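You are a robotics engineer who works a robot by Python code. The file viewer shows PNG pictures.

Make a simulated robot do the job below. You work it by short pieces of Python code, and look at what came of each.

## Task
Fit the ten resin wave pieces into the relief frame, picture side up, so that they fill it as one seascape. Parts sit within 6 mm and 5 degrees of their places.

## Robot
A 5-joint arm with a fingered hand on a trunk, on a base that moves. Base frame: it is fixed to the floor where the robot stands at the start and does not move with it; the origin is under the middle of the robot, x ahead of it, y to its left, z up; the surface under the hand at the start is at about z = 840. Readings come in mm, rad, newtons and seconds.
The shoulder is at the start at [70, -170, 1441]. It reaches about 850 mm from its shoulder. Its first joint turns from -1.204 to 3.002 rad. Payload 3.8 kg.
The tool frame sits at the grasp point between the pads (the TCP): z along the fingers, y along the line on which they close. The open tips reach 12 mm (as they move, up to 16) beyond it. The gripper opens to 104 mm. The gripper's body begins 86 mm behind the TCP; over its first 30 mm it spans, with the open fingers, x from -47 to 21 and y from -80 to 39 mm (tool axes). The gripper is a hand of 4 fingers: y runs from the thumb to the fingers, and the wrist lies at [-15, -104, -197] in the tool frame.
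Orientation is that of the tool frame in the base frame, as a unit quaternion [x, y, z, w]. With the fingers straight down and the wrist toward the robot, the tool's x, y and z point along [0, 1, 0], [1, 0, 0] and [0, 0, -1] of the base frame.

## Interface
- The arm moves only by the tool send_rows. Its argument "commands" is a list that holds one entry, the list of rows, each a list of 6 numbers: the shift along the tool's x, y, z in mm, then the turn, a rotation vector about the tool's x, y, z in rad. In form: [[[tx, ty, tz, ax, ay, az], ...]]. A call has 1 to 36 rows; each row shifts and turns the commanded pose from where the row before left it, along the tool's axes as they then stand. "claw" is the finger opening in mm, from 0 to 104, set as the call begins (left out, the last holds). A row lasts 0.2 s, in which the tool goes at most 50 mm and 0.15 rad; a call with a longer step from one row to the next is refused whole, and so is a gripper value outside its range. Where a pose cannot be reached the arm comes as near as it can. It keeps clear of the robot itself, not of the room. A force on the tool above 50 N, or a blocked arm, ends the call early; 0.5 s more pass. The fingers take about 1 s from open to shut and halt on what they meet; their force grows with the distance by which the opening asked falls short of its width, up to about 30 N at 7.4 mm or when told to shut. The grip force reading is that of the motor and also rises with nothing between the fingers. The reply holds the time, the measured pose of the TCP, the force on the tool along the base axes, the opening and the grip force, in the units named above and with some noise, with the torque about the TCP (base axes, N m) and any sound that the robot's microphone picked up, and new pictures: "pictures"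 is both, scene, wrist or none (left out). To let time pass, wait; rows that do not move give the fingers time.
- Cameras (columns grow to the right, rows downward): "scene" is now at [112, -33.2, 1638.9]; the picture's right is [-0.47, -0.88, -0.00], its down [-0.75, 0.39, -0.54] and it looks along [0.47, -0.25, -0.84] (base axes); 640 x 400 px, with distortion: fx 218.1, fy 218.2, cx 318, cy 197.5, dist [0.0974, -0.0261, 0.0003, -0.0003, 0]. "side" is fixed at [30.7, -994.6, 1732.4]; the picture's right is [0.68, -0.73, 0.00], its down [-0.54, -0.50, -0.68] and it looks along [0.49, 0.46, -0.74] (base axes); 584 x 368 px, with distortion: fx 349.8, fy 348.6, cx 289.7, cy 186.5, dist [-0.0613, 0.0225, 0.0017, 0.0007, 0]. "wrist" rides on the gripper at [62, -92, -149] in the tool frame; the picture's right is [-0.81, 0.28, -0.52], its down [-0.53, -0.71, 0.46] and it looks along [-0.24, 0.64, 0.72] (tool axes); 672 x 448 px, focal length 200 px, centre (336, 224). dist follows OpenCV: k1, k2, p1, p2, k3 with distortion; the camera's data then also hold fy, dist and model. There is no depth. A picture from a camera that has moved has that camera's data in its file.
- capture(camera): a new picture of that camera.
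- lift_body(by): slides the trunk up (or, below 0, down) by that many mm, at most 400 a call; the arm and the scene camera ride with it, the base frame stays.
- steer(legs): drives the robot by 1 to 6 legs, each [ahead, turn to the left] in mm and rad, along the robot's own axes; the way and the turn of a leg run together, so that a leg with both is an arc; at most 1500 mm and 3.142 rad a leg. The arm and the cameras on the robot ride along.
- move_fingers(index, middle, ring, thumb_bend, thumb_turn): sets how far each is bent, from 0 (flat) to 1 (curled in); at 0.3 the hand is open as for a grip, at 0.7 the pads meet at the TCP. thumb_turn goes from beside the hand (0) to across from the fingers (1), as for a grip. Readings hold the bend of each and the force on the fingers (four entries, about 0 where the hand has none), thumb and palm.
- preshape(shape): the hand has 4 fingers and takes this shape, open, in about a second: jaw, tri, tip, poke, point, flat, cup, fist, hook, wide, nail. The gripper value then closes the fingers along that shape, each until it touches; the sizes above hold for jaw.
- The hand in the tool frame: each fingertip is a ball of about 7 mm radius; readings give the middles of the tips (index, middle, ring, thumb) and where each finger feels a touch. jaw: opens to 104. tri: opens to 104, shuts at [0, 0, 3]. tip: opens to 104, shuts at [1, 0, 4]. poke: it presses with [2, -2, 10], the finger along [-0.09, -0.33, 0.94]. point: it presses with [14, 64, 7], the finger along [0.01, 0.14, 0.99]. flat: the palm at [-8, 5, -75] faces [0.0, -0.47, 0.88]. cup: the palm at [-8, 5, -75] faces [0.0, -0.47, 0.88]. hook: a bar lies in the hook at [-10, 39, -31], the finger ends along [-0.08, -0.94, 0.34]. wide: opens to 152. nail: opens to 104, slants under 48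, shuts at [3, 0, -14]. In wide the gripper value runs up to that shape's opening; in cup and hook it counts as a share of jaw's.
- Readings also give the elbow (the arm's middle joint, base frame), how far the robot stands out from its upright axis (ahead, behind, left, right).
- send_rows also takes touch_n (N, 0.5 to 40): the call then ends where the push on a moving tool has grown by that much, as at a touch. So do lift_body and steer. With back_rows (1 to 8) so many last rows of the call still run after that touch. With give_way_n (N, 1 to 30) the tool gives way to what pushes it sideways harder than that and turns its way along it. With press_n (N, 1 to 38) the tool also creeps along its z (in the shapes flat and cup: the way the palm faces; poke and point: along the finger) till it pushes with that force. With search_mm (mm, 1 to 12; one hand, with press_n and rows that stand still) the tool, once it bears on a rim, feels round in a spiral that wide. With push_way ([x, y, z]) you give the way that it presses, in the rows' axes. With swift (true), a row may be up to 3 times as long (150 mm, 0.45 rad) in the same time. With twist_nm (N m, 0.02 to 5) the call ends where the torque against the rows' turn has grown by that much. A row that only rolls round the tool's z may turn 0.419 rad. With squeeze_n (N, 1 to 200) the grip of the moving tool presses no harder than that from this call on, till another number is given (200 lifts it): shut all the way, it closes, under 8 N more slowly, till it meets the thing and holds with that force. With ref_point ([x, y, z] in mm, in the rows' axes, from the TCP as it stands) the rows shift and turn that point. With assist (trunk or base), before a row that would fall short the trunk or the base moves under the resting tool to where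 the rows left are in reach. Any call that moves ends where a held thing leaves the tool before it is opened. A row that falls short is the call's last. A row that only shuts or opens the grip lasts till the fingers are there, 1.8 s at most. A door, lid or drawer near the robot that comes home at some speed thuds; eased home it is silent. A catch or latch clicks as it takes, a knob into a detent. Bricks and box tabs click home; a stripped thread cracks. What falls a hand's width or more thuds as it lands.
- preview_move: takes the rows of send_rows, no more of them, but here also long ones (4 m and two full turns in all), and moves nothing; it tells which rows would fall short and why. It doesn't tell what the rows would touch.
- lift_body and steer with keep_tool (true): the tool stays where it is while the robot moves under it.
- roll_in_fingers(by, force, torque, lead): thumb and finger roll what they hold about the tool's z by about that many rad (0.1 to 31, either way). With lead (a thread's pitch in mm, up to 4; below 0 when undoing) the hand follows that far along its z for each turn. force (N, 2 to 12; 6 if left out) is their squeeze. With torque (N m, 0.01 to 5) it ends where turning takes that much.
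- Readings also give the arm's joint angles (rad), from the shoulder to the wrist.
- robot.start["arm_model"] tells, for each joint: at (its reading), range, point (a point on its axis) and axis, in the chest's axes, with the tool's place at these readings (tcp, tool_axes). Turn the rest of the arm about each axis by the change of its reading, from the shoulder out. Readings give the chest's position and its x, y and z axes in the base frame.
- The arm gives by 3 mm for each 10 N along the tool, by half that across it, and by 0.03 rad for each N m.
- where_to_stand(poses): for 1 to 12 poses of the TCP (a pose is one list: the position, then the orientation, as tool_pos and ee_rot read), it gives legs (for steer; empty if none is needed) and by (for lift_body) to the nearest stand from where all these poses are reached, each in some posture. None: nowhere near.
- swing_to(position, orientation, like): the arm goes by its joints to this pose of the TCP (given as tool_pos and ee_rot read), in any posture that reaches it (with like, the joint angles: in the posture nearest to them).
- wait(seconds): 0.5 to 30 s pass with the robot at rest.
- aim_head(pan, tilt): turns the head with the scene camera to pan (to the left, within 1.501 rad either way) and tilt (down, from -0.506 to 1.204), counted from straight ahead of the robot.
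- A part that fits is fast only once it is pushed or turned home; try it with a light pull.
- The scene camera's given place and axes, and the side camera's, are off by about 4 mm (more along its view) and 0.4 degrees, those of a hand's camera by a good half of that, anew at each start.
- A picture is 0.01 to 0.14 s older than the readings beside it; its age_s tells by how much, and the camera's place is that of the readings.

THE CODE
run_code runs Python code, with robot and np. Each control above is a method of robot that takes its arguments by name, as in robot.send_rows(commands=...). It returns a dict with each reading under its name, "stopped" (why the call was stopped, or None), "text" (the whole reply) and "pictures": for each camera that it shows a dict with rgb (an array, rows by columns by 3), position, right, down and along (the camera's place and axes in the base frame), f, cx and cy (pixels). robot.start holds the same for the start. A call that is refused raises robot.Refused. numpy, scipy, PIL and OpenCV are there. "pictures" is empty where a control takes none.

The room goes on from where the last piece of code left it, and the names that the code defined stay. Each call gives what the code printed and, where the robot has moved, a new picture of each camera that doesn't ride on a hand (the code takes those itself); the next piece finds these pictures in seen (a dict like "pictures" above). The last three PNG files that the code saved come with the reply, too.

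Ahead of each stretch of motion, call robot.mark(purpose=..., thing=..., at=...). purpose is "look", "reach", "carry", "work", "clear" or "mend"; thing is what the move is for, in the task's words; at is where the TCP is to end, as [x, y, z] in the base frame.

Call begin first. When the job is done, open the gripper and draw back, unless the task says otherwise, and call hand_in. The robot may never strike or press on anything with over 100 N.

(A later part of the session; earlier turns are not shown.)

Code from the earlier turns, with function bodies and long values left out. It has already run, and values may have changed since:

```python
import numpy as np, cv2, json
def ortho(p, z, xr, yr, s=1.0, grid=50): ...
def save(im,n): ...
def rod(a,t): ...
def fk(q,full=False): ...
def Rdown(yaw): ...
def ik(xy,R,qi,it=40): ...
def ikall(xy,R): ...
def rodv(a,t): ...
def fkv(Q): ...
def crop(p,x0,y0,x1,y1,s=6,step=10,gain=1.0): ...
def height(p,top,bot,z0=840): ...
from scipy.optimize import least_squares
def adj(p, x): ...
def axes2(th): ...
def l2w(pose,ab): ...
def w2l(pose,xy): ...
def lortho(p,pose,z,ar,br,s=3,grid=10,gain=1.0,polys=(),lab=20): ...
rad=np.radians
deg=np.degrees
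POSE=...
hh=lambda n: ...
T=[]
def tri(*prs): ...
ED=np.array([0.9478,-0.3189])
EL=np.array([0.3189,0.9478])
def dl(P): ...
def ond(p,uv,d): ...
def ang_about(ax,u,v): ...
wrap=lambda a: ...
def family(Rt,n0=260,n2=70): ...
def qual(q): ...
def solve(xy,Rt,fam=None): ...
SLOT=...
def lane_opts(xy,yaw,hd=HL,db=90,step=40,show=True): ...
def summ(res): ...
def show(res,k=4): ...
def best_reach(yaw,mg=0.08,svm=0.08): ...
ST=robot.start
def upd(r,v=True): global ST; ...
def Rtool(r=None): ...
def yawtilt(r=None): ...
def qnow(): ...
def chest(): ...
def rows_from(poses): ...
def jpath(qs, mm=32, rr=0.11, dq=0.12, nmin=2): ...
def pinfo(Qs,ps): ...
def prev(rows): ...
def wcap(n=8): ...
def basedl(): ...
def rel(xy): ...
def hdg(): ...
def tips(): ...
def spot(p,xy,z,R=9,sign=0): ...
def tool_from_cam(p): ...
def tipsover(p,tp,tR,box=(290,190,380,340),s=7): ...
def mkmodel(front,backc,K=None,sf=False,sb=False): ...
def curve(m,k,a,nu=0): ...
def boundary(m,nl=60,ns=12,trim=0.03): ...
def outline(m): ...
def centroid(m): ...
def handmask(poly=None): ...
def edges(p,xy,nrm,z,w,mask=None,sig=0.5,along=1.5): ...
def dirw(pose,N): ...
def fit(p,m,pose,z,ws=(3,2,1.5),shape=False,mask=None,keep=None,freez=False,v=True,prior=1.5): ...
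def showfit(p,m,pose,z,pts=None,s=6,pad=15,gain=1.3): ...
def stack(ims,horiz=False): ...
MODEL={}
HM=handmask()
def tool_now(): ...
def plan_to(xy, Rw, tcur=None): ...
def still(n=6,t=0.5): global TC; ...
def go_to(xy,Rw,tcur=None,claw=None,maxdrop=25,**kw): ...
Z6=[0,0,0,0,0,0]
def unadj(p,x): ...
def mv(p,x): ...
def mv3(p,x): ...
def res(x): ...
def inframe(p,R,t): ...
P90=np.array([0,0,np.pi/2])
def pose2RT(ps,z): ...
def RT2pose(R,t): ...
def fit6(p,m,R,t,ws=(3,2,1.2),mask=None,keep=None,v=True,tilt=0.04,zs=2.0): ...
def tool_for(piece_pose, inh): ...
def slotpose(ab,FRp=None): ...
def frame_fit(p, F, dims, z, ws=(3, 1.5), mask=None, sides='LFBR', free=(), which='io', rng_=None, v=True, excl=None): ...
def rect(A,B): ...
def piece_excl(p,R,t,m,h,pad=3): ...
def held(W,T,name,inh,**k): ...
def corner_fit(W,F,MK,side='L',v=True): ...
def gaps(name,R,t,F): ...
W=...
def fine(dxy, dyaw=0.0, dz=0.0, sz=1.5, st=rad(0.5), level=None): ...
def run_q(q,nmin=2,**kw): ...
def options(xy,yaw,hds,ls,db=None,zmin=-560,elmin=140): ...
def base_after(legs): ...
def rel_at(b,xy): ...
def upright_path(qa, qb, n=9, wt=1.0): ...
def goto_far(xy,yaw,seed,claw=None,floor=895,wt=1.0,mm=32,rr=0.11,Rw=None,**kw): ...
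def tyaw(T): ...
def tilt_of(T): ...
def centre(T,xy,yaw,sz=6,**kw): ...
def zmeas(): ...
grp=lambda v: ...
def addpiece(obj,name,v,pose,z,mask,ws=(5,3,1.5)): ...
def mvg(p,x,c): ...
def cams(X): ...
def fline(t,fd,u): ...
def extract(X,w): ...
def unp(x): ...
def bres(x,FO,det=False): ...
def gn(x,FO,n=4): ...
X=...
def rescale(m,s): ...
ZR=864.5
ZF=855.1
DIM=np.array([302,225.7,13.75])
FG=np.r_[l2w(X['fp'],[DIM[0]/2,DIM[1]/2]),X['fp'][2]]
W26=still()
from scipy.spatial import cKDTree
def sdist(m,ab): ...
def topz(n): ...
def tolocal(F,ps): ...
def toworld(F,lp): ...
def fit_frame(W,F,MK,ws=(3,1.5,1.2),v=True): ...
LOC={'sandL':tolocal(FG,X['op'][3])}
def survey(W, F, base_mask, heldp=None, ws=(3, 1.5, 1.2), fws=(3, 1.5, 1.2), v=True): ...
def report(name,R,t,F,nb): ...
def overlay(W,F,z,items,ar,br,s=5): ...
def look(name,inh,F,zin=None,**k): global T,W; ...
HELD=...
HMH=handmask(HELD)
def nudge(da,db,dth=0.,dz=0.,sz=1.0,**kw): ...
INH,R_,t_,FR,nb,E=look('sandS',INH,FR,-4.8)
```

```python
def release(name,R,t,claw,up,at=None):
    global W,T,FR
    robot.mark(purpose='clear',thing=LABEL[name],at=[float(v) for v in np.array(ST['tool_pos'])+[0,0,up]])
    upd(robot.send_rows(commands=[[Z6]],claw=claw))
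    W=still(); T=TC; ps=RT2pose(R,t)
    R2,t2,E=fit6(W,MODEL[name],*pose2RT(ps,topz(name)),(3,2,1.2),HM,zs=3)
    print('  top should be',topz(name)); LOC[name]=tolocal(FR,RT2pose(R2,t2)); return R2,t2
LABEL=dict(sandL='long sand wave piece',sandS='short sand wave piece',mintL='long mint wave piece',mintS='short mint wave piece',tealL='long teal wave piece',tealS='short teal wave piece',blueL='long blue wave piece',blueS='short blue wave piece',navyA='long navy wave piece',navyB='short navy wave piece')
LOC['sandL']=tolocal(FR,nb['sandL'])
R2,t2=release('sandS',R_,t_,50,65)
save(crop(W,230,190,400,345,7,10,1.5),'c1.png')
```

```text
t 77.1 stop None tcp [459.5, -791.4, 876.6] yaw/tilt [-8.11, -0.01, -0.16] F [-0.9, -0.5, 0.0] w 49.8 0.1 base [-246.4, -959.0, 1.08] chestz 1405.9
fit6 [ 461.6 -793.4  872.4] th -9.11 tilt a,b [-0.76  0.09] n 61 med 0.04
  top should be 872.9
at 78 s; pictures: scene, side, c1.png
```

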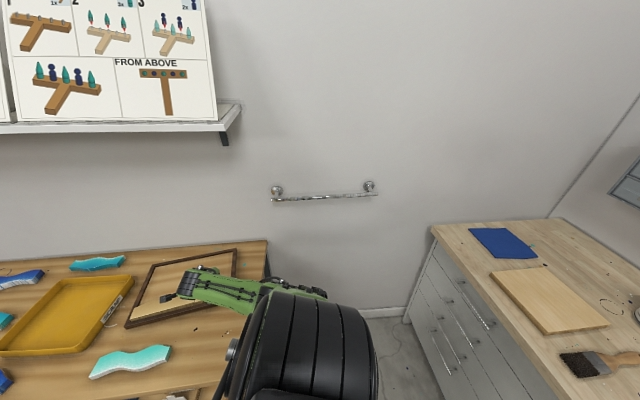

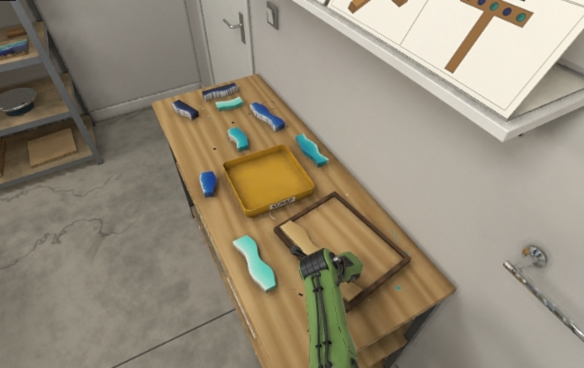

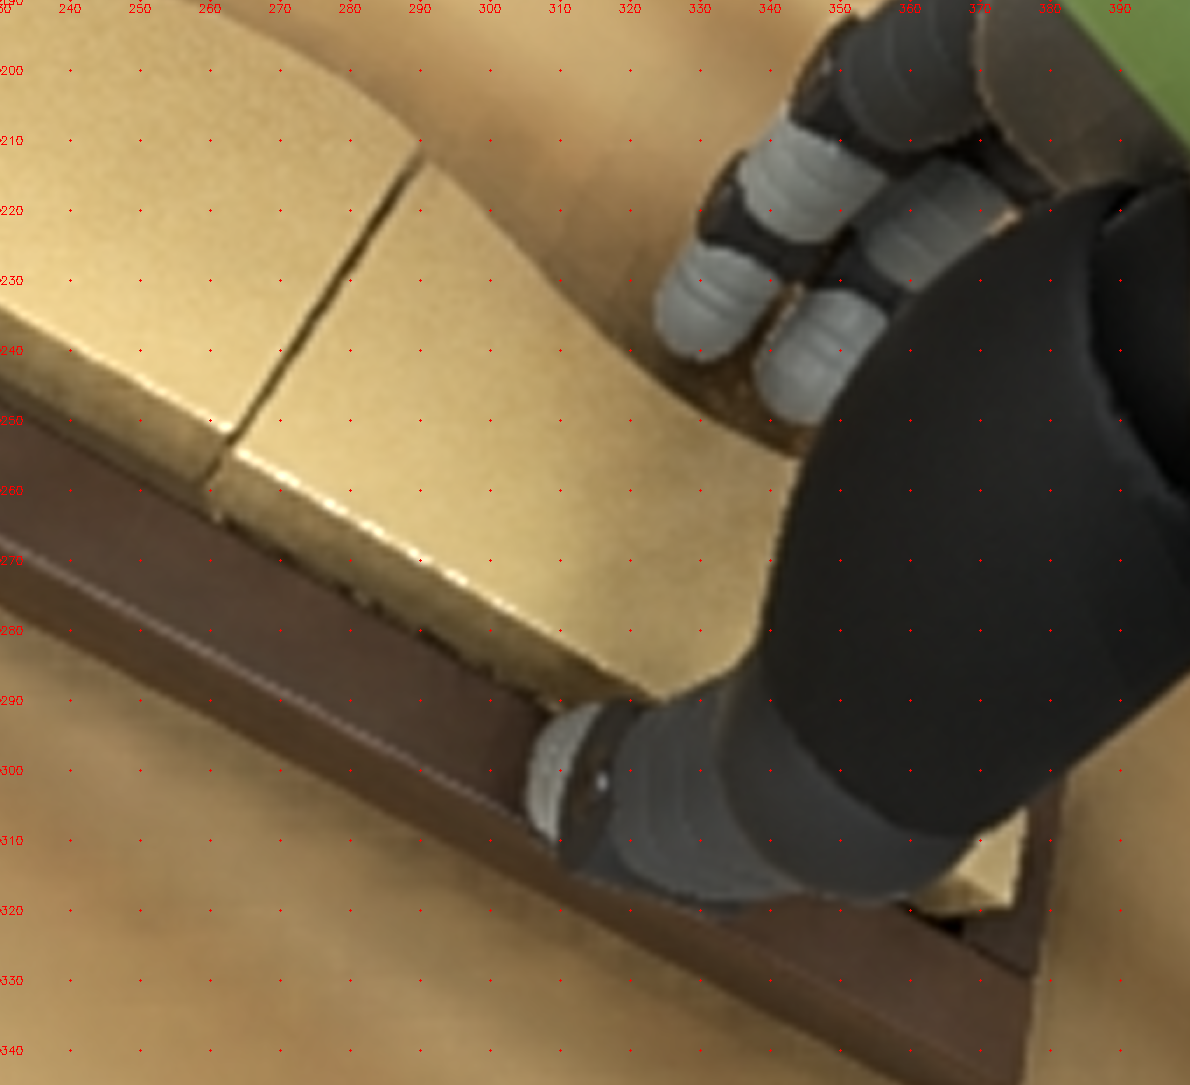

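```python
upd(robot.lift_body(by=60))
W=still(); FR,nb=survey(W,FR,HM); 
for n in nb: LOC[n]=tolocal(FR,nb[n])
Wlast=W
POSE['mintL']=np.r_[X['op'][2][:2]-X['g'][4][:2],X['op'][2][2]]; print(POSE['mintL'],centroid(MODEL['mintL']))
def seek(xy,yaw,hd,lb,db,seeds_):
    b=np.r_[db*ED+lb*EL,rad(hd)]; best=None
    for s0 in seeds_:
        r_=ik(rel_at(b,xy),Rdown(yaw-b[2]),s0,25)
        if r_ is not None:
            k=qual(r_[0])
            if k['el']>140 and k['z']>-560 and k['mg']>0.1 and k['sv']>0.08: return r_[0],k
    return None
SEEDS=[[0.3,0.65,1.1,-1.25,1.2],[-0.3,0.68,2.0,-1.75,1.7],[0.75,0.75,0.5,-1.0,0.95],[-0.9,1.0,0.8,0.0,2.2],[-0.7,0.9,1.7,-0.8,1.9]]
def table(xy,yaw,hds,ls,db=None,seeds_=SEEDS):
    db=basedl()[0] if db is None else db
    for hd in hds:
        print(hd,' '.join(f"{lb}:{r[1]['z']}/{r[1]['sv']:.2f}/r{r[0][4]:.1f}" for lb in ls for r in [seek(xy,yaw,hd,lb,db,seeds_)] if r))
print('pick'); table(POSE['mintL'][:2],POSE['mintL'][2],(41,51,61,71,81),range(-1100,-500,40))
print('place'); table(l2w(FR,(56,-40)),FR[2],(41,51,61,71,81),range(-1100,-500,40))
```

```text
t 78.9 stop None tcp [457.8, -789.7, 936.3] yaw/tilt [-8.11, -0.01, -0.16] F [0.0, 0.5, -0.2] w 49.8 0.1 base [-246.4, -959.0, 1.08] chestz 1463.4
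frame [ 558.9 -716.6] -9.57 {'Lo': (47, 0.01), 'Fb': (60, 0.11), 'Fi': (13, 0.79)}
   sandL [-58.2 -87.9] 1.3 n 144 moved [ 0.5 -0.3] 0.04
   sandS [ 92.7 -85.2] 0.18 n 87 moved [-1.1 -0.5] -0.26
[ 345.993 -576.205   -0.283] [-1.078  0.453]
pick
41 
51 -580:-407/0.20/r1.6 -540:-428/0.24/r1.8
61 -660:-437/0.22/r1.7 -620:-457/0.24/r1.8 -580:-463/0.22/r2.0 -540:-457/0.13/r2.2
71 -820:-427/0.19/r1.6 -780:-466/0.22/r1.7 -740:-491/0.23/r1.7 -700:-505/0.23/r1.8 -660:-511/0.23/r2.0 -620:-507/0.20/r2.1 -580:-492/0.14/r2.3
81 -980:-386/0.14/r1.5 -940:-464/0.19/r1.6 -900:-509/0.20/r1.7 -860:-539/0.21/r1.7 -820:-559/0.21/r1.8 -660:-559/0.19/r2.2 -620:-538/0.15/r2.3
place
41 -820:-448/0.13/r0.8 -780:-522/0.13/r0.9
51 -900:-462/0.14/r0.9 -860:-527/0.13/r1.0
61 -1020:-372/0.11/r0.9 -980:-476/0.14/r1.0 -940:-537/0.13/r1.1
71 -1060:-462/0.14/r1.0 -1020:-526/0.12/r1.1
81 -1100:-452/0.16/r1.0
at 79 s; pictures: scene, side
```

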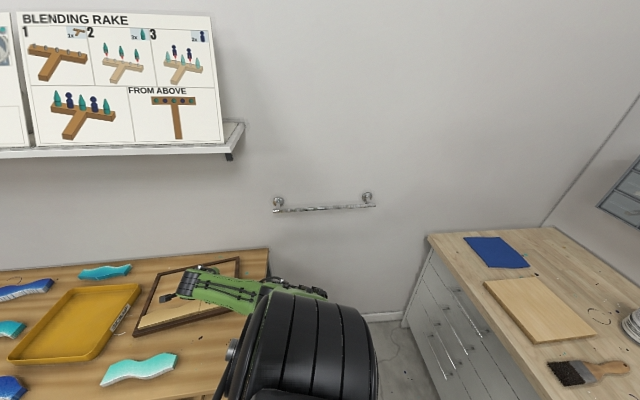

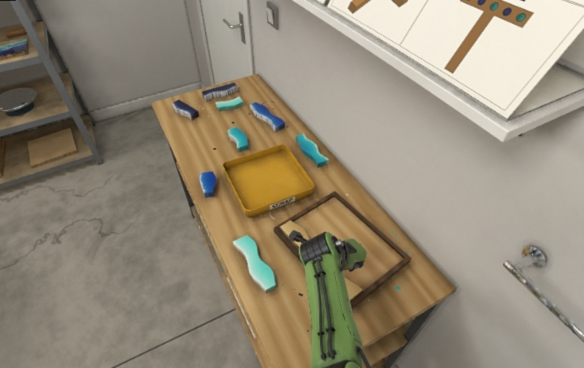

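```python
GRIP={}
def grip_pose(n,ps):
    a,dth=GRIP[n]; m=MODEL[n]; k=np.tan(rad(dth)); b0=centroid(m)[1]
    f=curve(m,'f',a+k*20); b=(curve(m,'b',a-k*20-8)+curve(m,'b',a-k*20+8))/2; bc=(f+b)/2
    return l2w(ps,[a-k*(bc-b0),bc]),ps[2]+rad(dth),float(b-f)
def see_piece(n,ps,ws=(8,5,3,1.5),shape=False,mask=None,z=None,img=True):
    global W,T
    W=still(); T=TC; z=840+hh(n) if z is None else z; mask=HM if mask is None else mask
    ps,m,z,E=fit(W,MODEL[n],ps,z,ws,False,mask)
    if shape: ps,m,z,E=fit(W,MODEL[n],ps,z,(2,1.5,1.2),True,mask,prior=3)
    xy,yw,wd=grip_pose(n,ps); print('  to go',(xy-T[0][:2]).round(1),round(deg(wrap(yw-tyaw(T))),1),'width',round(wd,1),'z',round(zmeas(),1))
    if img: save(showfit(W,m,ps,z,E),'c1.png')
    return ps,m
GRIP['mintL']=(-1,-5)
g,yw,wd=grip_pose('mintL',POSE['mintL'])
robot.mark(purpose='reach',thing=LABEL['mintL'],at=[float(g[0]),float(g[1]),860])
upd(robot.steer(legs=[[58,rad(19)]])); print(basedl())
goto_far(g,yw,[0.1,0.65,1.6,-1.6,1.6],claw=62)
ps,m=see_piece('mintL',POSE['mintL'])
```

```text
t 81.5 stop None tcp [380.3, -510.3, 936.0] yaw/tilt [11.77, 0.07, 0.09] F [-0.1, -0.6, -0.1] w 49.8 0.0 base [-226.7, -905.9, 1.421] chestz 1463.4
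[  74.03 -930.91   81.42]
[ 0.146  0.651  1.472 -1.721  1.659] {'z': -465, 'sv': np.float64(0.188), 'mg': np.float64(0.29), 'el': 202}
rows 7 z -527 -527 -465 -465 tilt 0.2 sv 0.335 ymin -543
t 83.4 stop None tcp [342.8, -572.0, 998.7] yaw/tilt [-21.35, 0.16, -0.03] F [0.5, 0.4, 0.4] w 61.5 0.1 base [-226.7, -905.9, 1.421] chestz 1463.6
fit [ 345.2 -575. ] -16.14 z 860.9 n 100 med|r| 0.12 L [188.4]
  to go [-0.2 -1.8] 0.1 width 39.4 z 998.5
at 84 s; pictures: scene, side, c1.png
```

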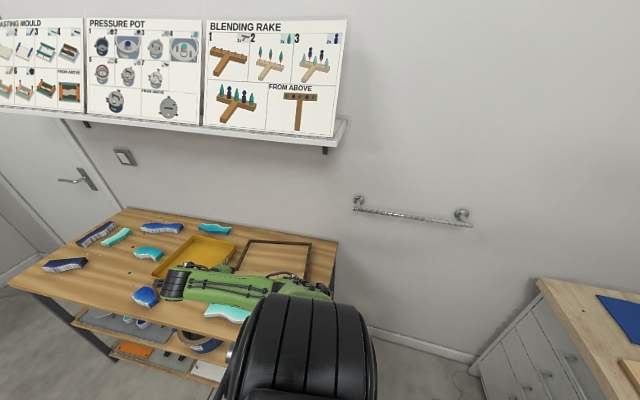

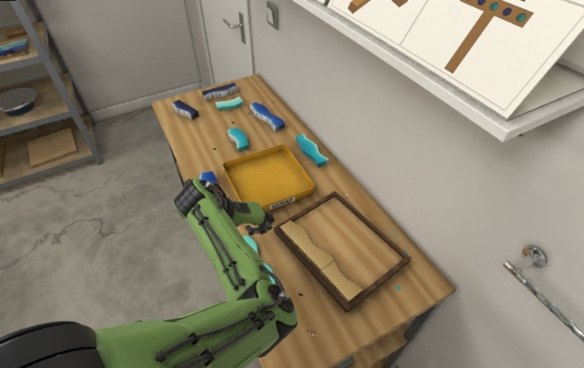

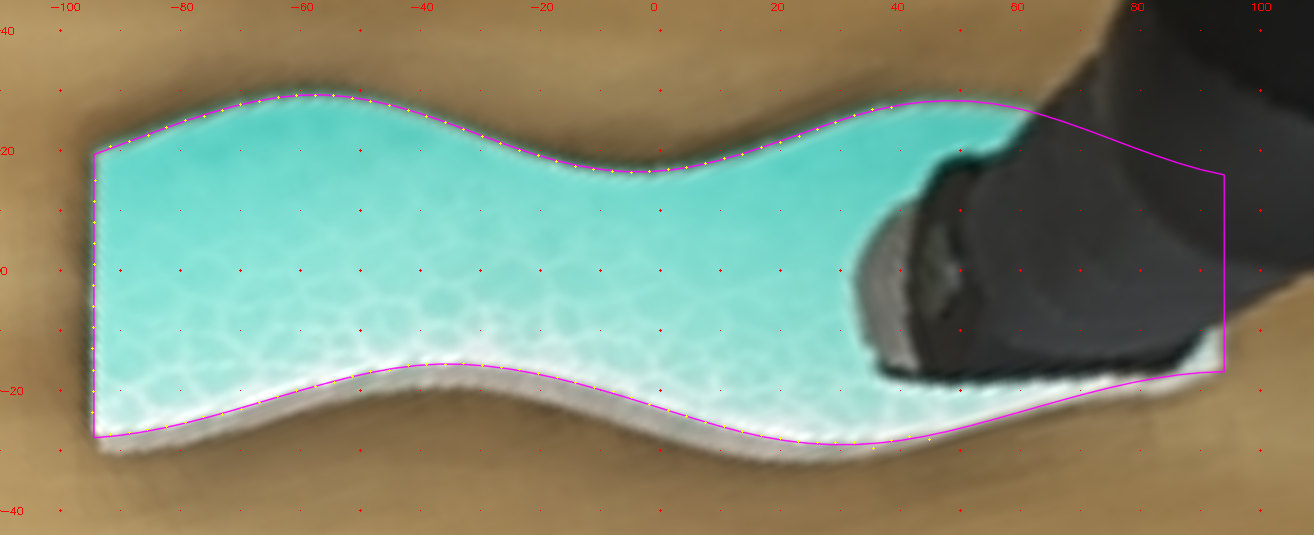

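```python
def pick(n,ps,up=60,sq=14,depth=1.0,at=None):
    global W,T
    top=840+hh(n)
    if zmeas()-top>50:
        upd(robot.lift_body(by=float(top+26-zmeas())))
        ps,_=see_piece(n,ps,(4,2,1.5),img=False)
    xy,yw,wd=grip_pose(n,ps); e=T[1].T@np.r_[xy-T[0][:2],0]
    assert abs(e[0])<4 and abs(e[1])<4 and abs(deg(wrap(yw-tyaw(T))))<3,'not centred'
    upd(robot.lift_body(by=float(top-depth-zmeas())))
    ps,_=see_piece(n,ps,(3,2,1.5),img=False); global Wlow,PSlow; Wlow=W; PSlow=ps
    xy,yw,wd=grip_pose(n,ps); assert np.linalg.norm(xy-T[0][:2])<5.5 and abs(zmeas()-top+depth)<2.2,'check'
    return grip(n,ps,up,sq,at)
def grip(n,ps,up=60,sq=14,at=None):
    global W,T
    top=840+hh(n)
    upd(robot.send_rows(commands=[[Z6]],claw=0,squeeze_n=sq)); tips()
    W=still(); T=TC; ps,_,z,E=fit(W,MODEL[n],ps,top,(5,3,2,1.5),False,HMH,freez=True); R,t=pose2RT(ps,z); inh=(T[1].T@R,T[1].T@(t-T[0])); print('  inh',inh[1].round(1))
    robot.mark(purpose='carry',thing=LABEL[n],at=at or [float(v) for v in np.r_[l2w(FR,SLOT[n]),topz(n)+7]])
    upd(robot.lift_body(by=up))
    W=still(); T=TC; inh,R,t,E=held(W,T,n,inh,tilt=0.03); print('  inh',inh[1].round(1),'F',ST['ft_force']); tips()
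    save(showfit(inframe(W,R,t),MODEL[n],P90,0,E),'c1.png'); return inh
INH=pick('mintL',ps,up=65)
```

```text
t 85.7 stop None tcp [344.8, -571.1, 889.1] yaw/tilt [-21.35, 0.25, 0.03] F [0.8, -0.7, 0.1] w 61.5 0.1 base [-226.7, -905.9, 1.421] chestz 1353.0
fit [ 344.2 -574.8] -16.2 z 860.9 n 84 med|r| 0.09 L [188.4]
  to go [-1.1 -2.2] 0.0 width 39.4 z 887.4
t 87.2 stop None tcp [344.0, -570.8, 861.2] yaw/tilt [-21.35, 0.09, 0.06] F [0.3, -0.2, -0.8] w 61.5 0.1 base [-226.7, -905.9, 1.421] chestz 1325.7
fit [ 344.  -576.3] -16.28 z 860.9 n 79 med|r| 0.22 L [188.4]
  to go [-0.2 -2.2] 0.0 width 39.4 z 860.4
t 89.6 stop None tcp [343.9, -572.6, 858.6] yaw/tilt [-21.35, 0.09, 0.06] F [0.0, 0.5, 0.0] w 34.0 10.2 base [-226.7, -905.9, 1.421] chestz 1325.7
tips [[9.1, 21.7, 3.6], [-8.8, 23.3, 3.7], [-25.0, -7.3, -59.5], [-0.3, -25.4, 3.0]] bend [0.59, 0.57, 0.98, 0.56, 1.0] ff [6.5, 5.6, 0.0, 0.1, 12.0, 0.0]
fit [ 341.3 -575.9] -16.85 z 862.6 n 89 med|r| 0.18 L [188.4]
  inh [-3.4  0.  -2.7]
t 91.4 stop None tcp [343.7, -571.2, 923.1] yaw/tilt [-21.35, 0.16, -0.03] F [0.1, -0.8, -1.7] w 32.1 14.0 base [-226.7, -905.9, 1.421] chestz 1388.6
fit6 [ 343.1 -573.7  925.3] th -17.34 tilt a,b [-0.77  0.71] n 81 med 0.06
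  inh [-3.2  1.2 -1.7] F [0.1, 0.2, -2.5]
tips [[7.5, 20.6, 3.9], [-8.8, 23.6, 4.2], [-25.1, -4.8, -66.6], [0.5, -25.0, 2.7]] bend [0.59, 0.57, 1.0, 0.57, 1.0] ff [6.7, 5.5, 0.0, 0.0, 12.5, 0.0]
at 92 s; pictures: scene, side, c1.png
```

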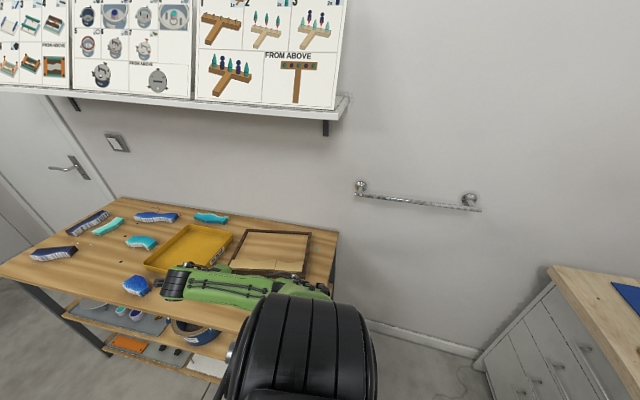

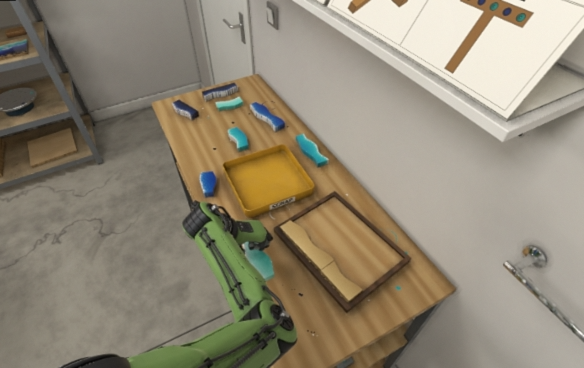

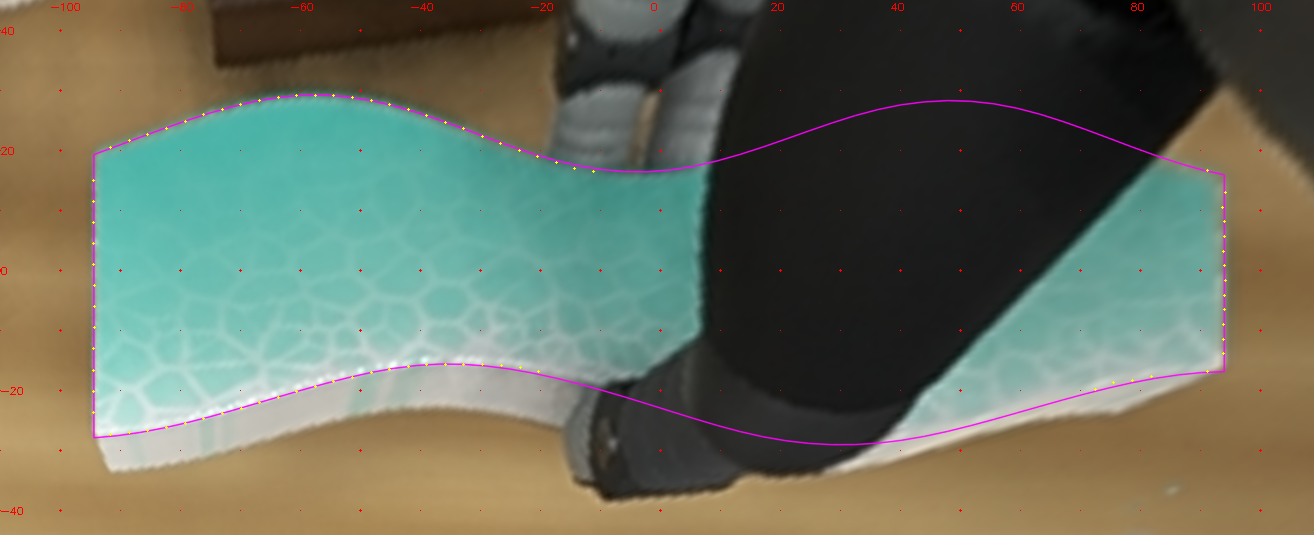

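```python
def slot(name,gap=1.2,side=None,endgap=1.0,v=True,loc=None):
    # frame-local pose: front edge 'gap' from the row before, the outer end 'endgap' from the wall (or centred beside its mate)
    loc=LOC if loc is None else loc; m=MODEL[name]; P,N=boundary(m,40,6,0.02); order=['sand','mint','teal','blue','navy']; pr=order[order.index(name[:4])-1]
    prevs=[n for n in loc if n[:4]==pr]; mate=[n for n in loc if n[:4]==name[:4] and n!=name]; right=SLOT[name][0]>0; F0=P90
    ow=lambda lp:np.r_[lp[:2],np.pi/2+lp[2]]
    def G(x):
        Q=l2w(ow(x*[1,1,.01]),P); f=np.min([sdist(MODEL[n],w2l(ow(loc[n]),Q[:40])) for n in prevs],0)
        wall=DIM[0]/2-Q[40:46,0] if right else Q[86:92,0]+DIM[0]/2
        mg=sdist(MODEL[mate[0]],w2l(ow(loc[mate[0]]),Q[86:92] if right else Q[40:46])) if mate else None
        return f,wall,mg,DIM[1]/2-Q[46:86,1]
    def rs(x):
        f,wall,mg,bk=G(x); e=f-gap; r=[np.where(e<0,4*e,0.4*e),[x[2]*1.0]]
        r.append((wall-endgap)*4 if mg is None else (wall-mg)*3)
        return np.concatenate(r)
    s=least_squares(rs,np.r_[SLOT[name][0],SLOT[name][1]+2,0.],diff_step=None,x_scale=1,jac='3-point',method='trf') if False else None
    from scipy.optimize import minimize
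    s=minimize(lambda x:np.sum(rs(x)**2),np.r_[SLOT[name][0],SLOT[name][1]+2,0.],method='Powell',options=dict(xtol=1e-2,ftol=1e-4))
    f,wall,mg,bk=G(s.x); lp=s.x*[1,1,.01]
    if v: print('slot',lp[:2].round(1),round(deg(lp[2]),2),'front',f[::5].round(1),'wall',wall[[0,-1]].round(1),'mate',None if mg is None else mg[[0,-1]].round(1),'back',bk.min().round(1))
    return lp
lp=slot('mintL')
xy,Rw=tool_for(toworld(FR,lp),INH); ty=np.arctan2(Rw[1,1],Rw[0,1])
table(xy,ty,(52,55,58,61),[int(basedl()[1])])
```

```text
slot [ 56.1 -40.6] 0.02 front [3.  2.5 1.8 1.1 2.6 2.3 1.7 1.3] wall [1. 1.] mate None back 124.2
52 
55 -930:-428/0.15/r1.0
58 -930:-483/0.15/r1.1
61 -930:-524/0.14/r1.2
at 92 s; pictures: none, as the robot has not moved
```

```python
upd(robot.steer(legs=[[0,float(rad(58)-hdg())]])); print(basedl())
goto_far(xy,0,[0.6,0.7,0.6,-1.0,1.05],Rw=Rw,floor=900,rr=0.09)
INH,R_,t_,FR,nb,E=look('mintL',INH,FR,None,fws=(6,3,1.5))
save(crop(W,0,0,672,448,2,0,1.2),'c2.png')
```

```text
t 93.8 stop None tcp [429.3, -830.7, 925.4] yaw/tilt [-45.33, -0.06, -0.15] F [0.4, 0.4, -1.1] w 32.0 14.0 base [-230.5, -904.4, 1.004] chestz 1388.5
[  69.95 -930.7    57.52]
[ 0.379  0.61   1.092 -1.206  1.085] {'z': -476, 'sv': np.float64(0.151), 'mg': np.float64(0.8), 'el': 229}
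rows 8 z -464 -476 -464 -476 tilt 0.2 sv 0.331 ymin -548
t 96.0 stop None tcp [512.0, -761.8, 914.0] yaw/tilt [-13.65, 0.0, 0.0] F [-0.4, 0.1, -1.0] w 32.5 13.7 base [-230.5, -904.3, 1.004] chestz 1388.5
fit6 [ 510.  -765.4  915.1] th -8.11 tilt a,b [-0.23  0.13] n 87 med 0.08
  inh [-4.5 -0.4 -2.6] tcp [ 511.4 -761.2  912.5] F [-0.1, -0.8, -2.9]
frame [ 559.4 -716.6] -9.62 {'Lo': (48, 0.01), 'Fb': (54, 0.0), 'Bo': (43, 0.1)}
   sandL [-58.7 -87. ] 1.2 n 123 moved [-0.5  0.9] -0.1
   sandS [ 93.9 -84.6] 0.14 n 134 moved [1.3 0.7] -0.03
   top  front [-0.3 -0.4 -0.3  1.9  2.4  2.6  3.5] right [0.2 1.1] z [915.4 914.7]
   bot  front [-0.3 -0.3 -0.3  2.   2.5  2.7  3.5] right [0.3 1.2] z [896.5 895.8]
at 96 s; pictures: scene, side, c2.png
```

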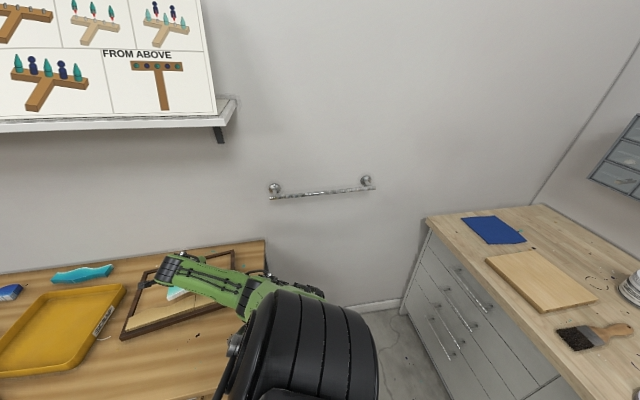

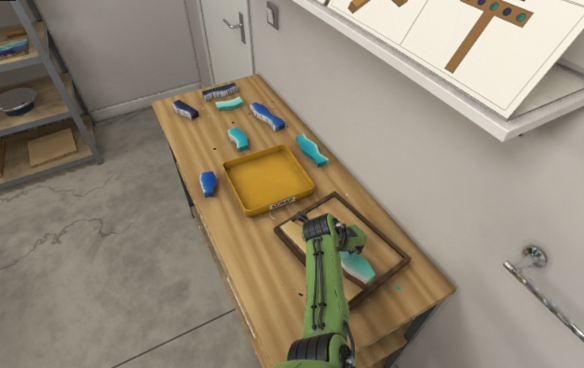

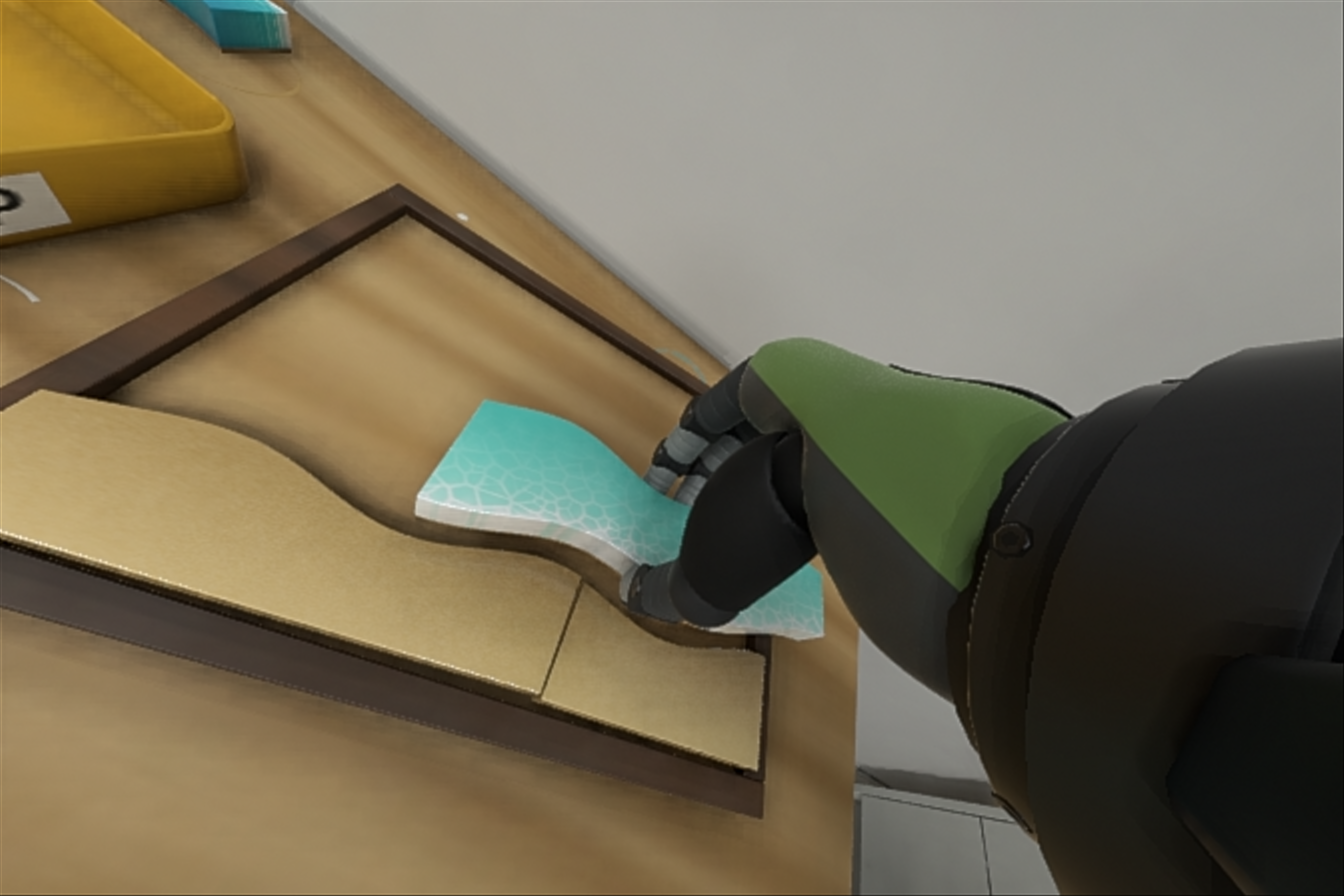

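```python
print(w2l(FR,W['position']),W['position'][2])
a=lortho(W,FR,ZR,(-175,175),(-135,-20),4.5,gain=1.7,polys=[rect(DIM[0]/2,DIM[1]/2),rect(DIM[0]/2+DIM[2],DIM[1]/2+DIM[2])])
b=overlay(W,FR,topz('sandL'),nb.items(),(-175,175),(-135,-20),4.5)
save(stack([a,b]),'c1.png')
save(lortho(W,FR,ZR,(110,180),(-135,-40),10,gain=1.9,polys=[rect(DIM[0]/2,DIM[1]/2),rect(DIM[0]/2+DIM[2],DIM[1]/2+DIM[2])]),'c2.png')
```

```text
[ -13.262 -123.794] 1060.8602641305406
at 96 s; pictures: c1.png, c2.png
```

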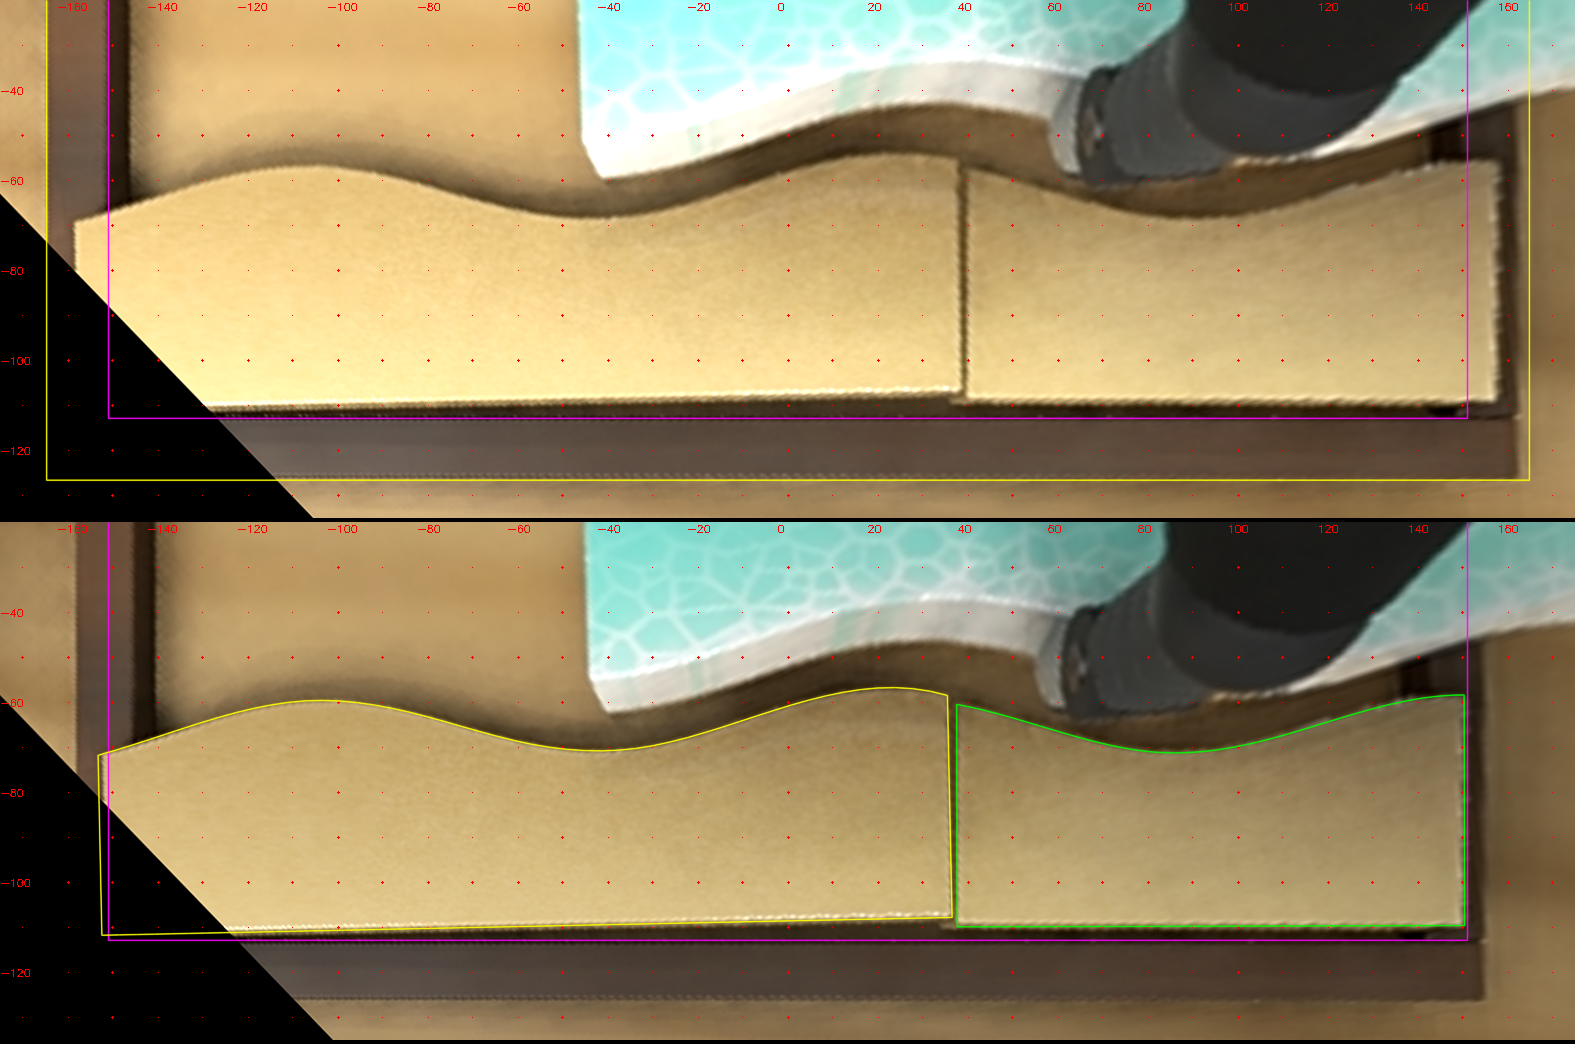

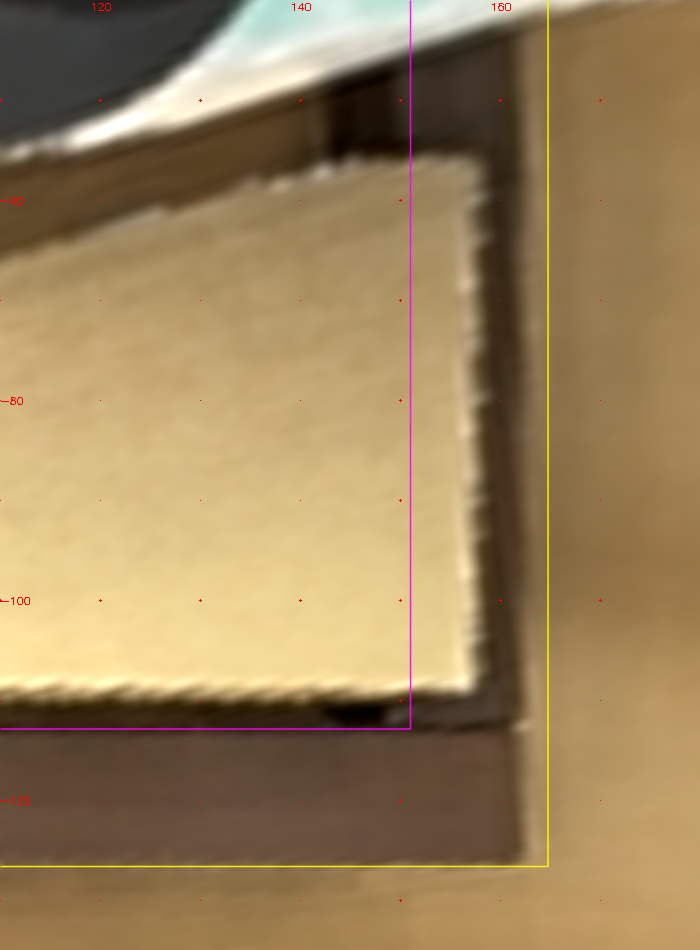

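```python
ZR=862.5; DIM=np.array([303.2,226.5,13.9])
def fit_frame(W,F,MK,ws=(3,1.5,1.2),v=True):
    F=np.array(F,float); u=np.linspace(-0.02,1.02,70); fd=[DIM[0],DIM[1],DIM[2],ZR,855.2,840]; c0=DIM[:2]/2
    for w in ws:
        obs=[]; cl=w2l(F,W['position'])
        for t in ('Lo','Ro','Fb' if cl[1]<-c0[1]-DIM[2] else 'Fo','Fi','Bo'):
            P,n,z=fline(t,fd,u); P=P-c0; N=np.tile(n,(70,1)).astype(float)
            if t=='Lo' and cl[0]<-165: continue
            if t=='Fi' and len(LOC)>1: continue
            E,ok,g=edges(W,l2w(F,P),dirw(F,N),z,w,MK,sig=0.6); dist=np.linalg.norm(P-cl,axis=1)
            sg=(0.4+(dist/220)**2)*(2 if t in('Fb','Fi') else 1)
            if ok.sum()>2: obs.append((t,E[ok],P[ok],N[ok],sg[ok]))
        def rs(x): return np.concatenate([np.sum((w2l(F+x*[1,1,.01],E)-P)*N,1)/sg for t,E,P,N,sg in obs]+[x/10])
        s=least_squares(rs,np.zeros(3),loss='cauchy'); F=F+s.x*[1,1,.01]
    if v: print('frame',F[:2].round(1),round(deg(F[2]),2),{t:(len(E),round(float(np.median(np.sum((w2l(F,E)-P)*N,1))),2)) for t,E,P,N,sg in obs})
    return F
def survey(W,F,base_mask,heldp=None,ws=(3,1.5,1.2),fws=(3,1.5,1.2),v=True):
    MK=base_mask.copy()
    if heldp is not None: MK=np.maximum(MK,piece_excl(W,heldp[1],heldp[2],MODEL[heldp[0]],hh(heldp[0])-1,2))
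    M2=MK.copy()
    for n,lp in LOC.items(): M2=np.maximum(M2,cv2.erode(piece_excl(W,*pose2RT(toworld(F,lp),topz(n)),MODEL[n],topz(n)-ZR,0),np.ones((3,3),np.uint8)))
    F=fit_frame(W,F,M2,fws,v); out={}
    for n,lp in LOC.items():
        M3=MK.copy()
        for k,l2 in LOC.items():   # rows in front of the camera hide nothing; taller rows on the camera's side can
            if topz(k)>topz(n) and l2[1]<w2l(F,W['position'])[1]: pass
        ps,_,z,E=fit(W,MODEL[n],toworld(F,lp),topz(n),ws,False,MK,v=False)
        if len(E)<30: ps=toworld(F,lp)
        out[n]=ps; l=tolocal(F,ps); m=MODEL[n]
        if v: print('  ',n,l[:2].round(1),round(deg(l[2]),2),'ends',(l[0]+m['a']).round(1),'n',len(E),'moved',(l-lp)[:2].round(1),round(deg(l[2]-lp[2]),2))
    return F,out
def now_local(name,R,t,F):
    t2=t+R@np.array([0,0,-hh(name)/2]); return tolocal(F,RT2pose(R,t2))
def correct(name,R,t,F,lp,dz=0.,sz=2.,**kw):
    cur=now_local(name,R,t,F); d=lp-cur; print('  now',cur[:2].round(1),round(deg(cur[2]),2),'shift',d[:2].round(1),round(deg(d[2]),2))
    r=t[:2]-T[0][:2]; dxy=(l2w(F,lp[:2])-l2w(F,cur[:2]))-d[2]*np.array([-r[1],r[0]])
    return run_q(fine(dxy,d[2],dz,sz=sz,level=0.5*tilt_of(T)),**kw)
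FR,nb=survey(W,FR,HMH,('mintL',R_,t_))
for n in nb: LOC[n]=tolocal(FR,nb[n])
lp=slot('mintL',gap=1.3,endgap=DIM[0]/2-(LOC['sandS'][0]+MODEL['sandS']['a'][1])+0.5)
upd(robot.lift_body(by=-16))
INH,R_,t_,FR,nb,E=look('mintL',INH,FR)
correct('mintL',R_,t_,FR,lp)
INH,R_,t_,FR,nb,E=look('mintL',INH,FR)
save(crop(W,160,170,440,380,5,10,1.3),'c1.png')
```

```text
frame [ 560.4 -715.7] -9.7 {'Lo': (55, -0.12), 'Ro': (20, -0.37), 'Fo': (59, 0.03), 'Bo': (37, 1.06)}
   sandL [-57.6 -88. ] 1.28 ends [-151.9   37.1] n 123 moved [ 0.6 -0. ] -0.03
   sandS [ 95.  -85.3] 0.22 ends [ 38.6 151.4] n 134 moved [ 2.4 -0.1] 0.04
slot [ 57.  -40.6] -0.06 front [3.1 2.6 1.8 1.2 2.3 2.2 2.1 1.6] wall [0.7 0.7] mate None back 124.6
t 97.4 stop None tcp [513.0, -761.6, 896.7] yaw/tilt [-13.65, 0.07, -0.09] F [-0.1, -0.2, -1.9] w 30.0 13.6 base [-230.5, -904.3, 1.004] chestz 1375.6
fit6 [ 510.5 -765.6  898.9] th -8.72 tilt a,b [0.45 0.81] n 86 med 0.12
  inh [-4.2 -0.2 -2.1] tcp [ 511.7 -761.5  896.8] F [0.4, 1.4, -1.4]
frame [ 560.5 -716.1] -9.57 {'Lo': (52, 0.27), 'Ro': (13, 0.89), 'Fo': (57, -0.01)}
   sandL [-57.2 -87.6] 1.15 ends [-151.5   37.5] n 94 moved [0.4 0.4] -0.13
   sandS [ 96.  -85.7] 0.33 ends [ 39.6 152.4] n 84 moved [ 1.  -0.4] 0.11
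   top  front [0.9 0.8 0.2 2.2 2.7 2.9 2.7] right [0.3 0.8] z [897.8 899.4]
   bot  front [1.2 1.  0.5 2.5 3.  3.1 3. ] right [0.1 0.6] z [878.9 880.5]
  now [ 57.2 -40.9] 0.85 shift [-0.3  0.3] -0.91
fine dz 0.3 tilt [ 0.33 -0.11] xy err [-0. -0.]
t 98.8 stop None tcp [512.7, -762.1, 897.2] yaw/tilt [-14.22, 0.14, -0.18] F [0.0, 0.1, -2.6] w 30.0 13.5 base [-230.5, -904.4, 1.004] chestz 1375.6
fit6 [ 510.7 -764.7  900. ] th -9.3 tilt a,b [0.28 0.56] n 86 med 0.13
  inh [-4.2 -0.3 -2.2] tcp [ 512.  -760.7  897.8] F [0.0, -0.4, -1.6]
frame [ 561.3 -714.6] -9.64 {'Lo': (52, 0.27), 'Ro': (19, 0.63), 'Fo': (57, -0.02)}
   sandL [-57.2 -87.5] 1.13 ends [-151.5   37.4] n 93 moved [0.3 0.5] -0.14
   sandS [ 95.9 -85.7] -0.05 ends [ 39.5 152.2] n 84 moved [ 0.8 -0.4] -0.27
   top  front [ 1.1  0.6 -0.1  1.7  1.9  1.9  1.8] right [-0.4 -0.2] z [899.2 900.3]
   bot  front [1.3 0.8 0.2 1.9 2.1 2.  2. ] right [-0.5 -0.3] z [880.3 881.4]
at 99 s; pictures: scene, side, c1.png
```

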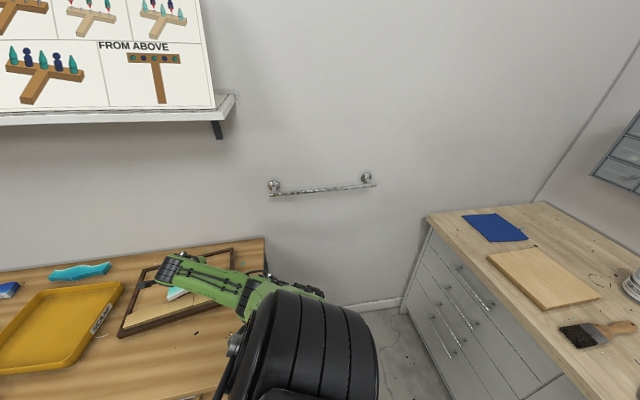

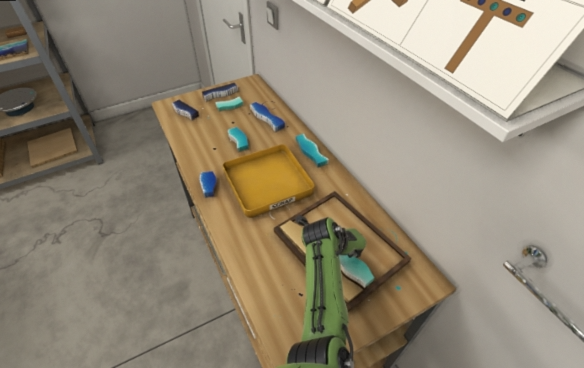

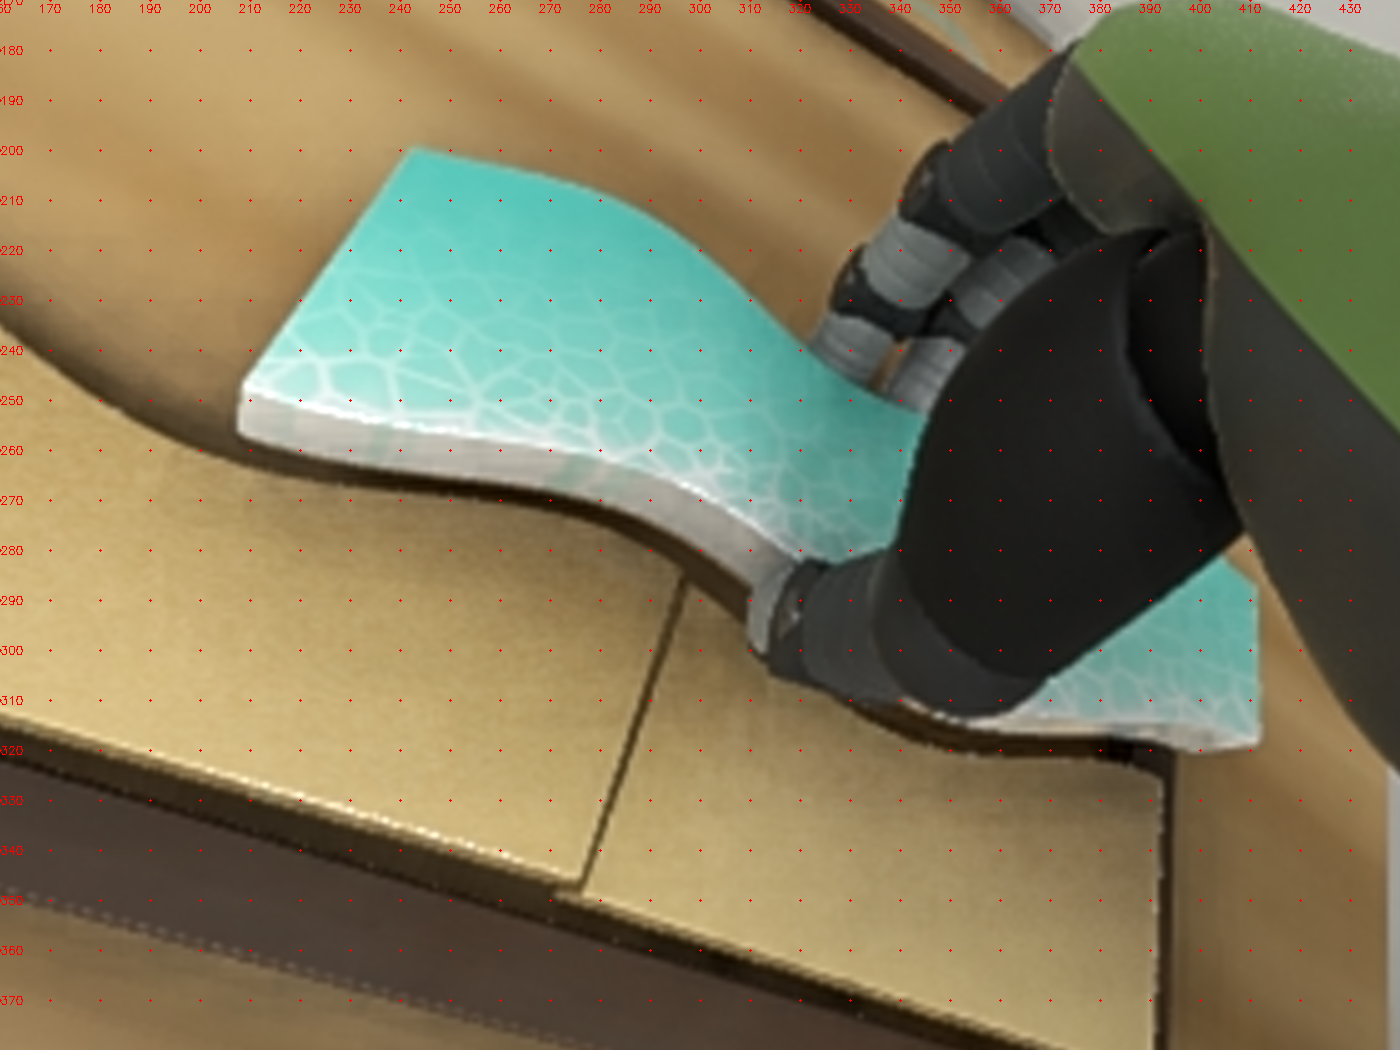

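```python
nudge(-0.7,1.1,-0.3,-2,sz=2)
upd(robot.wait(seconds=0.5),False)
upd(robot.lift_body(by=float(884.6-ST['tool_pos'][2]),touch_n=3))
INH,R_,t_,FR,nb,E=look('mintL',INH,FR); tips()
save(crop(W,160,170,440,380,5,10,1.3),'c1.png')
```

```text
fine dz -1.8 tilt [ 0.25 -0.08] xy err [-0. -0.]
t 99.8 stop None tcp [513.3, -761.3, 895.3] yaw/tilt [-14.7, 0.19, -0.43] F [-1.0, 0.3, -1.5] w 30.0 14.1 base [-230.5, -904.3, 1.004] chestz 1375.6
t 101.7 stop None tcp [514.2, -760.9, 884.9] yaw/tilt [-14.7, 0.19, -0.43] F [-0.1, -0.6, 1.3] w 32.1 14.5 base [-230.5, -904.4, 1.004] chestz 1362.4
fit6 [ 513.3 -764.7  887.5] th -9.61 tilt a,b [-0.72 -0.06] n 91 med 0.08
  inh [-3.5  1.5 -2.1] tcp [ 512.7 -761.   885.4] F [-0.2, -0.4, 2.1]
frame [ 560.6 -716. ] -9.76 {'Lo': (50, -0.18), 'Ro': (15, -0.65), 'Fo': (56, -0.0)}
   sandL [-56.5 -87.6] 1.17 ends [-150.7   38.2] n 89 moved [1.1 0.4] -0.1
   sandS [ 97.2 -85.4] -0.04 ends [ 40.9 153.6] n 83 moved [ 2.2 -0.1] -0.25
   top  front [4.9 4.8 3.2 3.6 4.7 5.4 4.4] right [1.6 1.6] z [888.7 886.3]
   bot  front [4.9 4.8 3.2 3.5 4.6 5.5 4.4] right [1.8 1.9] z [869.8 867.4]
tips [[8.2, 21.1, 4.0], [-9.2, 22.9, 4.2], [-25.1, -4.8, -66.6], [-0.2, -25.6, 2.4]] bend [0.59, 0.58, 1.0, 0.57, 1.0] ff [6.8, 6.8, 0.1, 0.0, 16.5, 0.1]
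at 102 s; pictures: scene, side, c1.png
```

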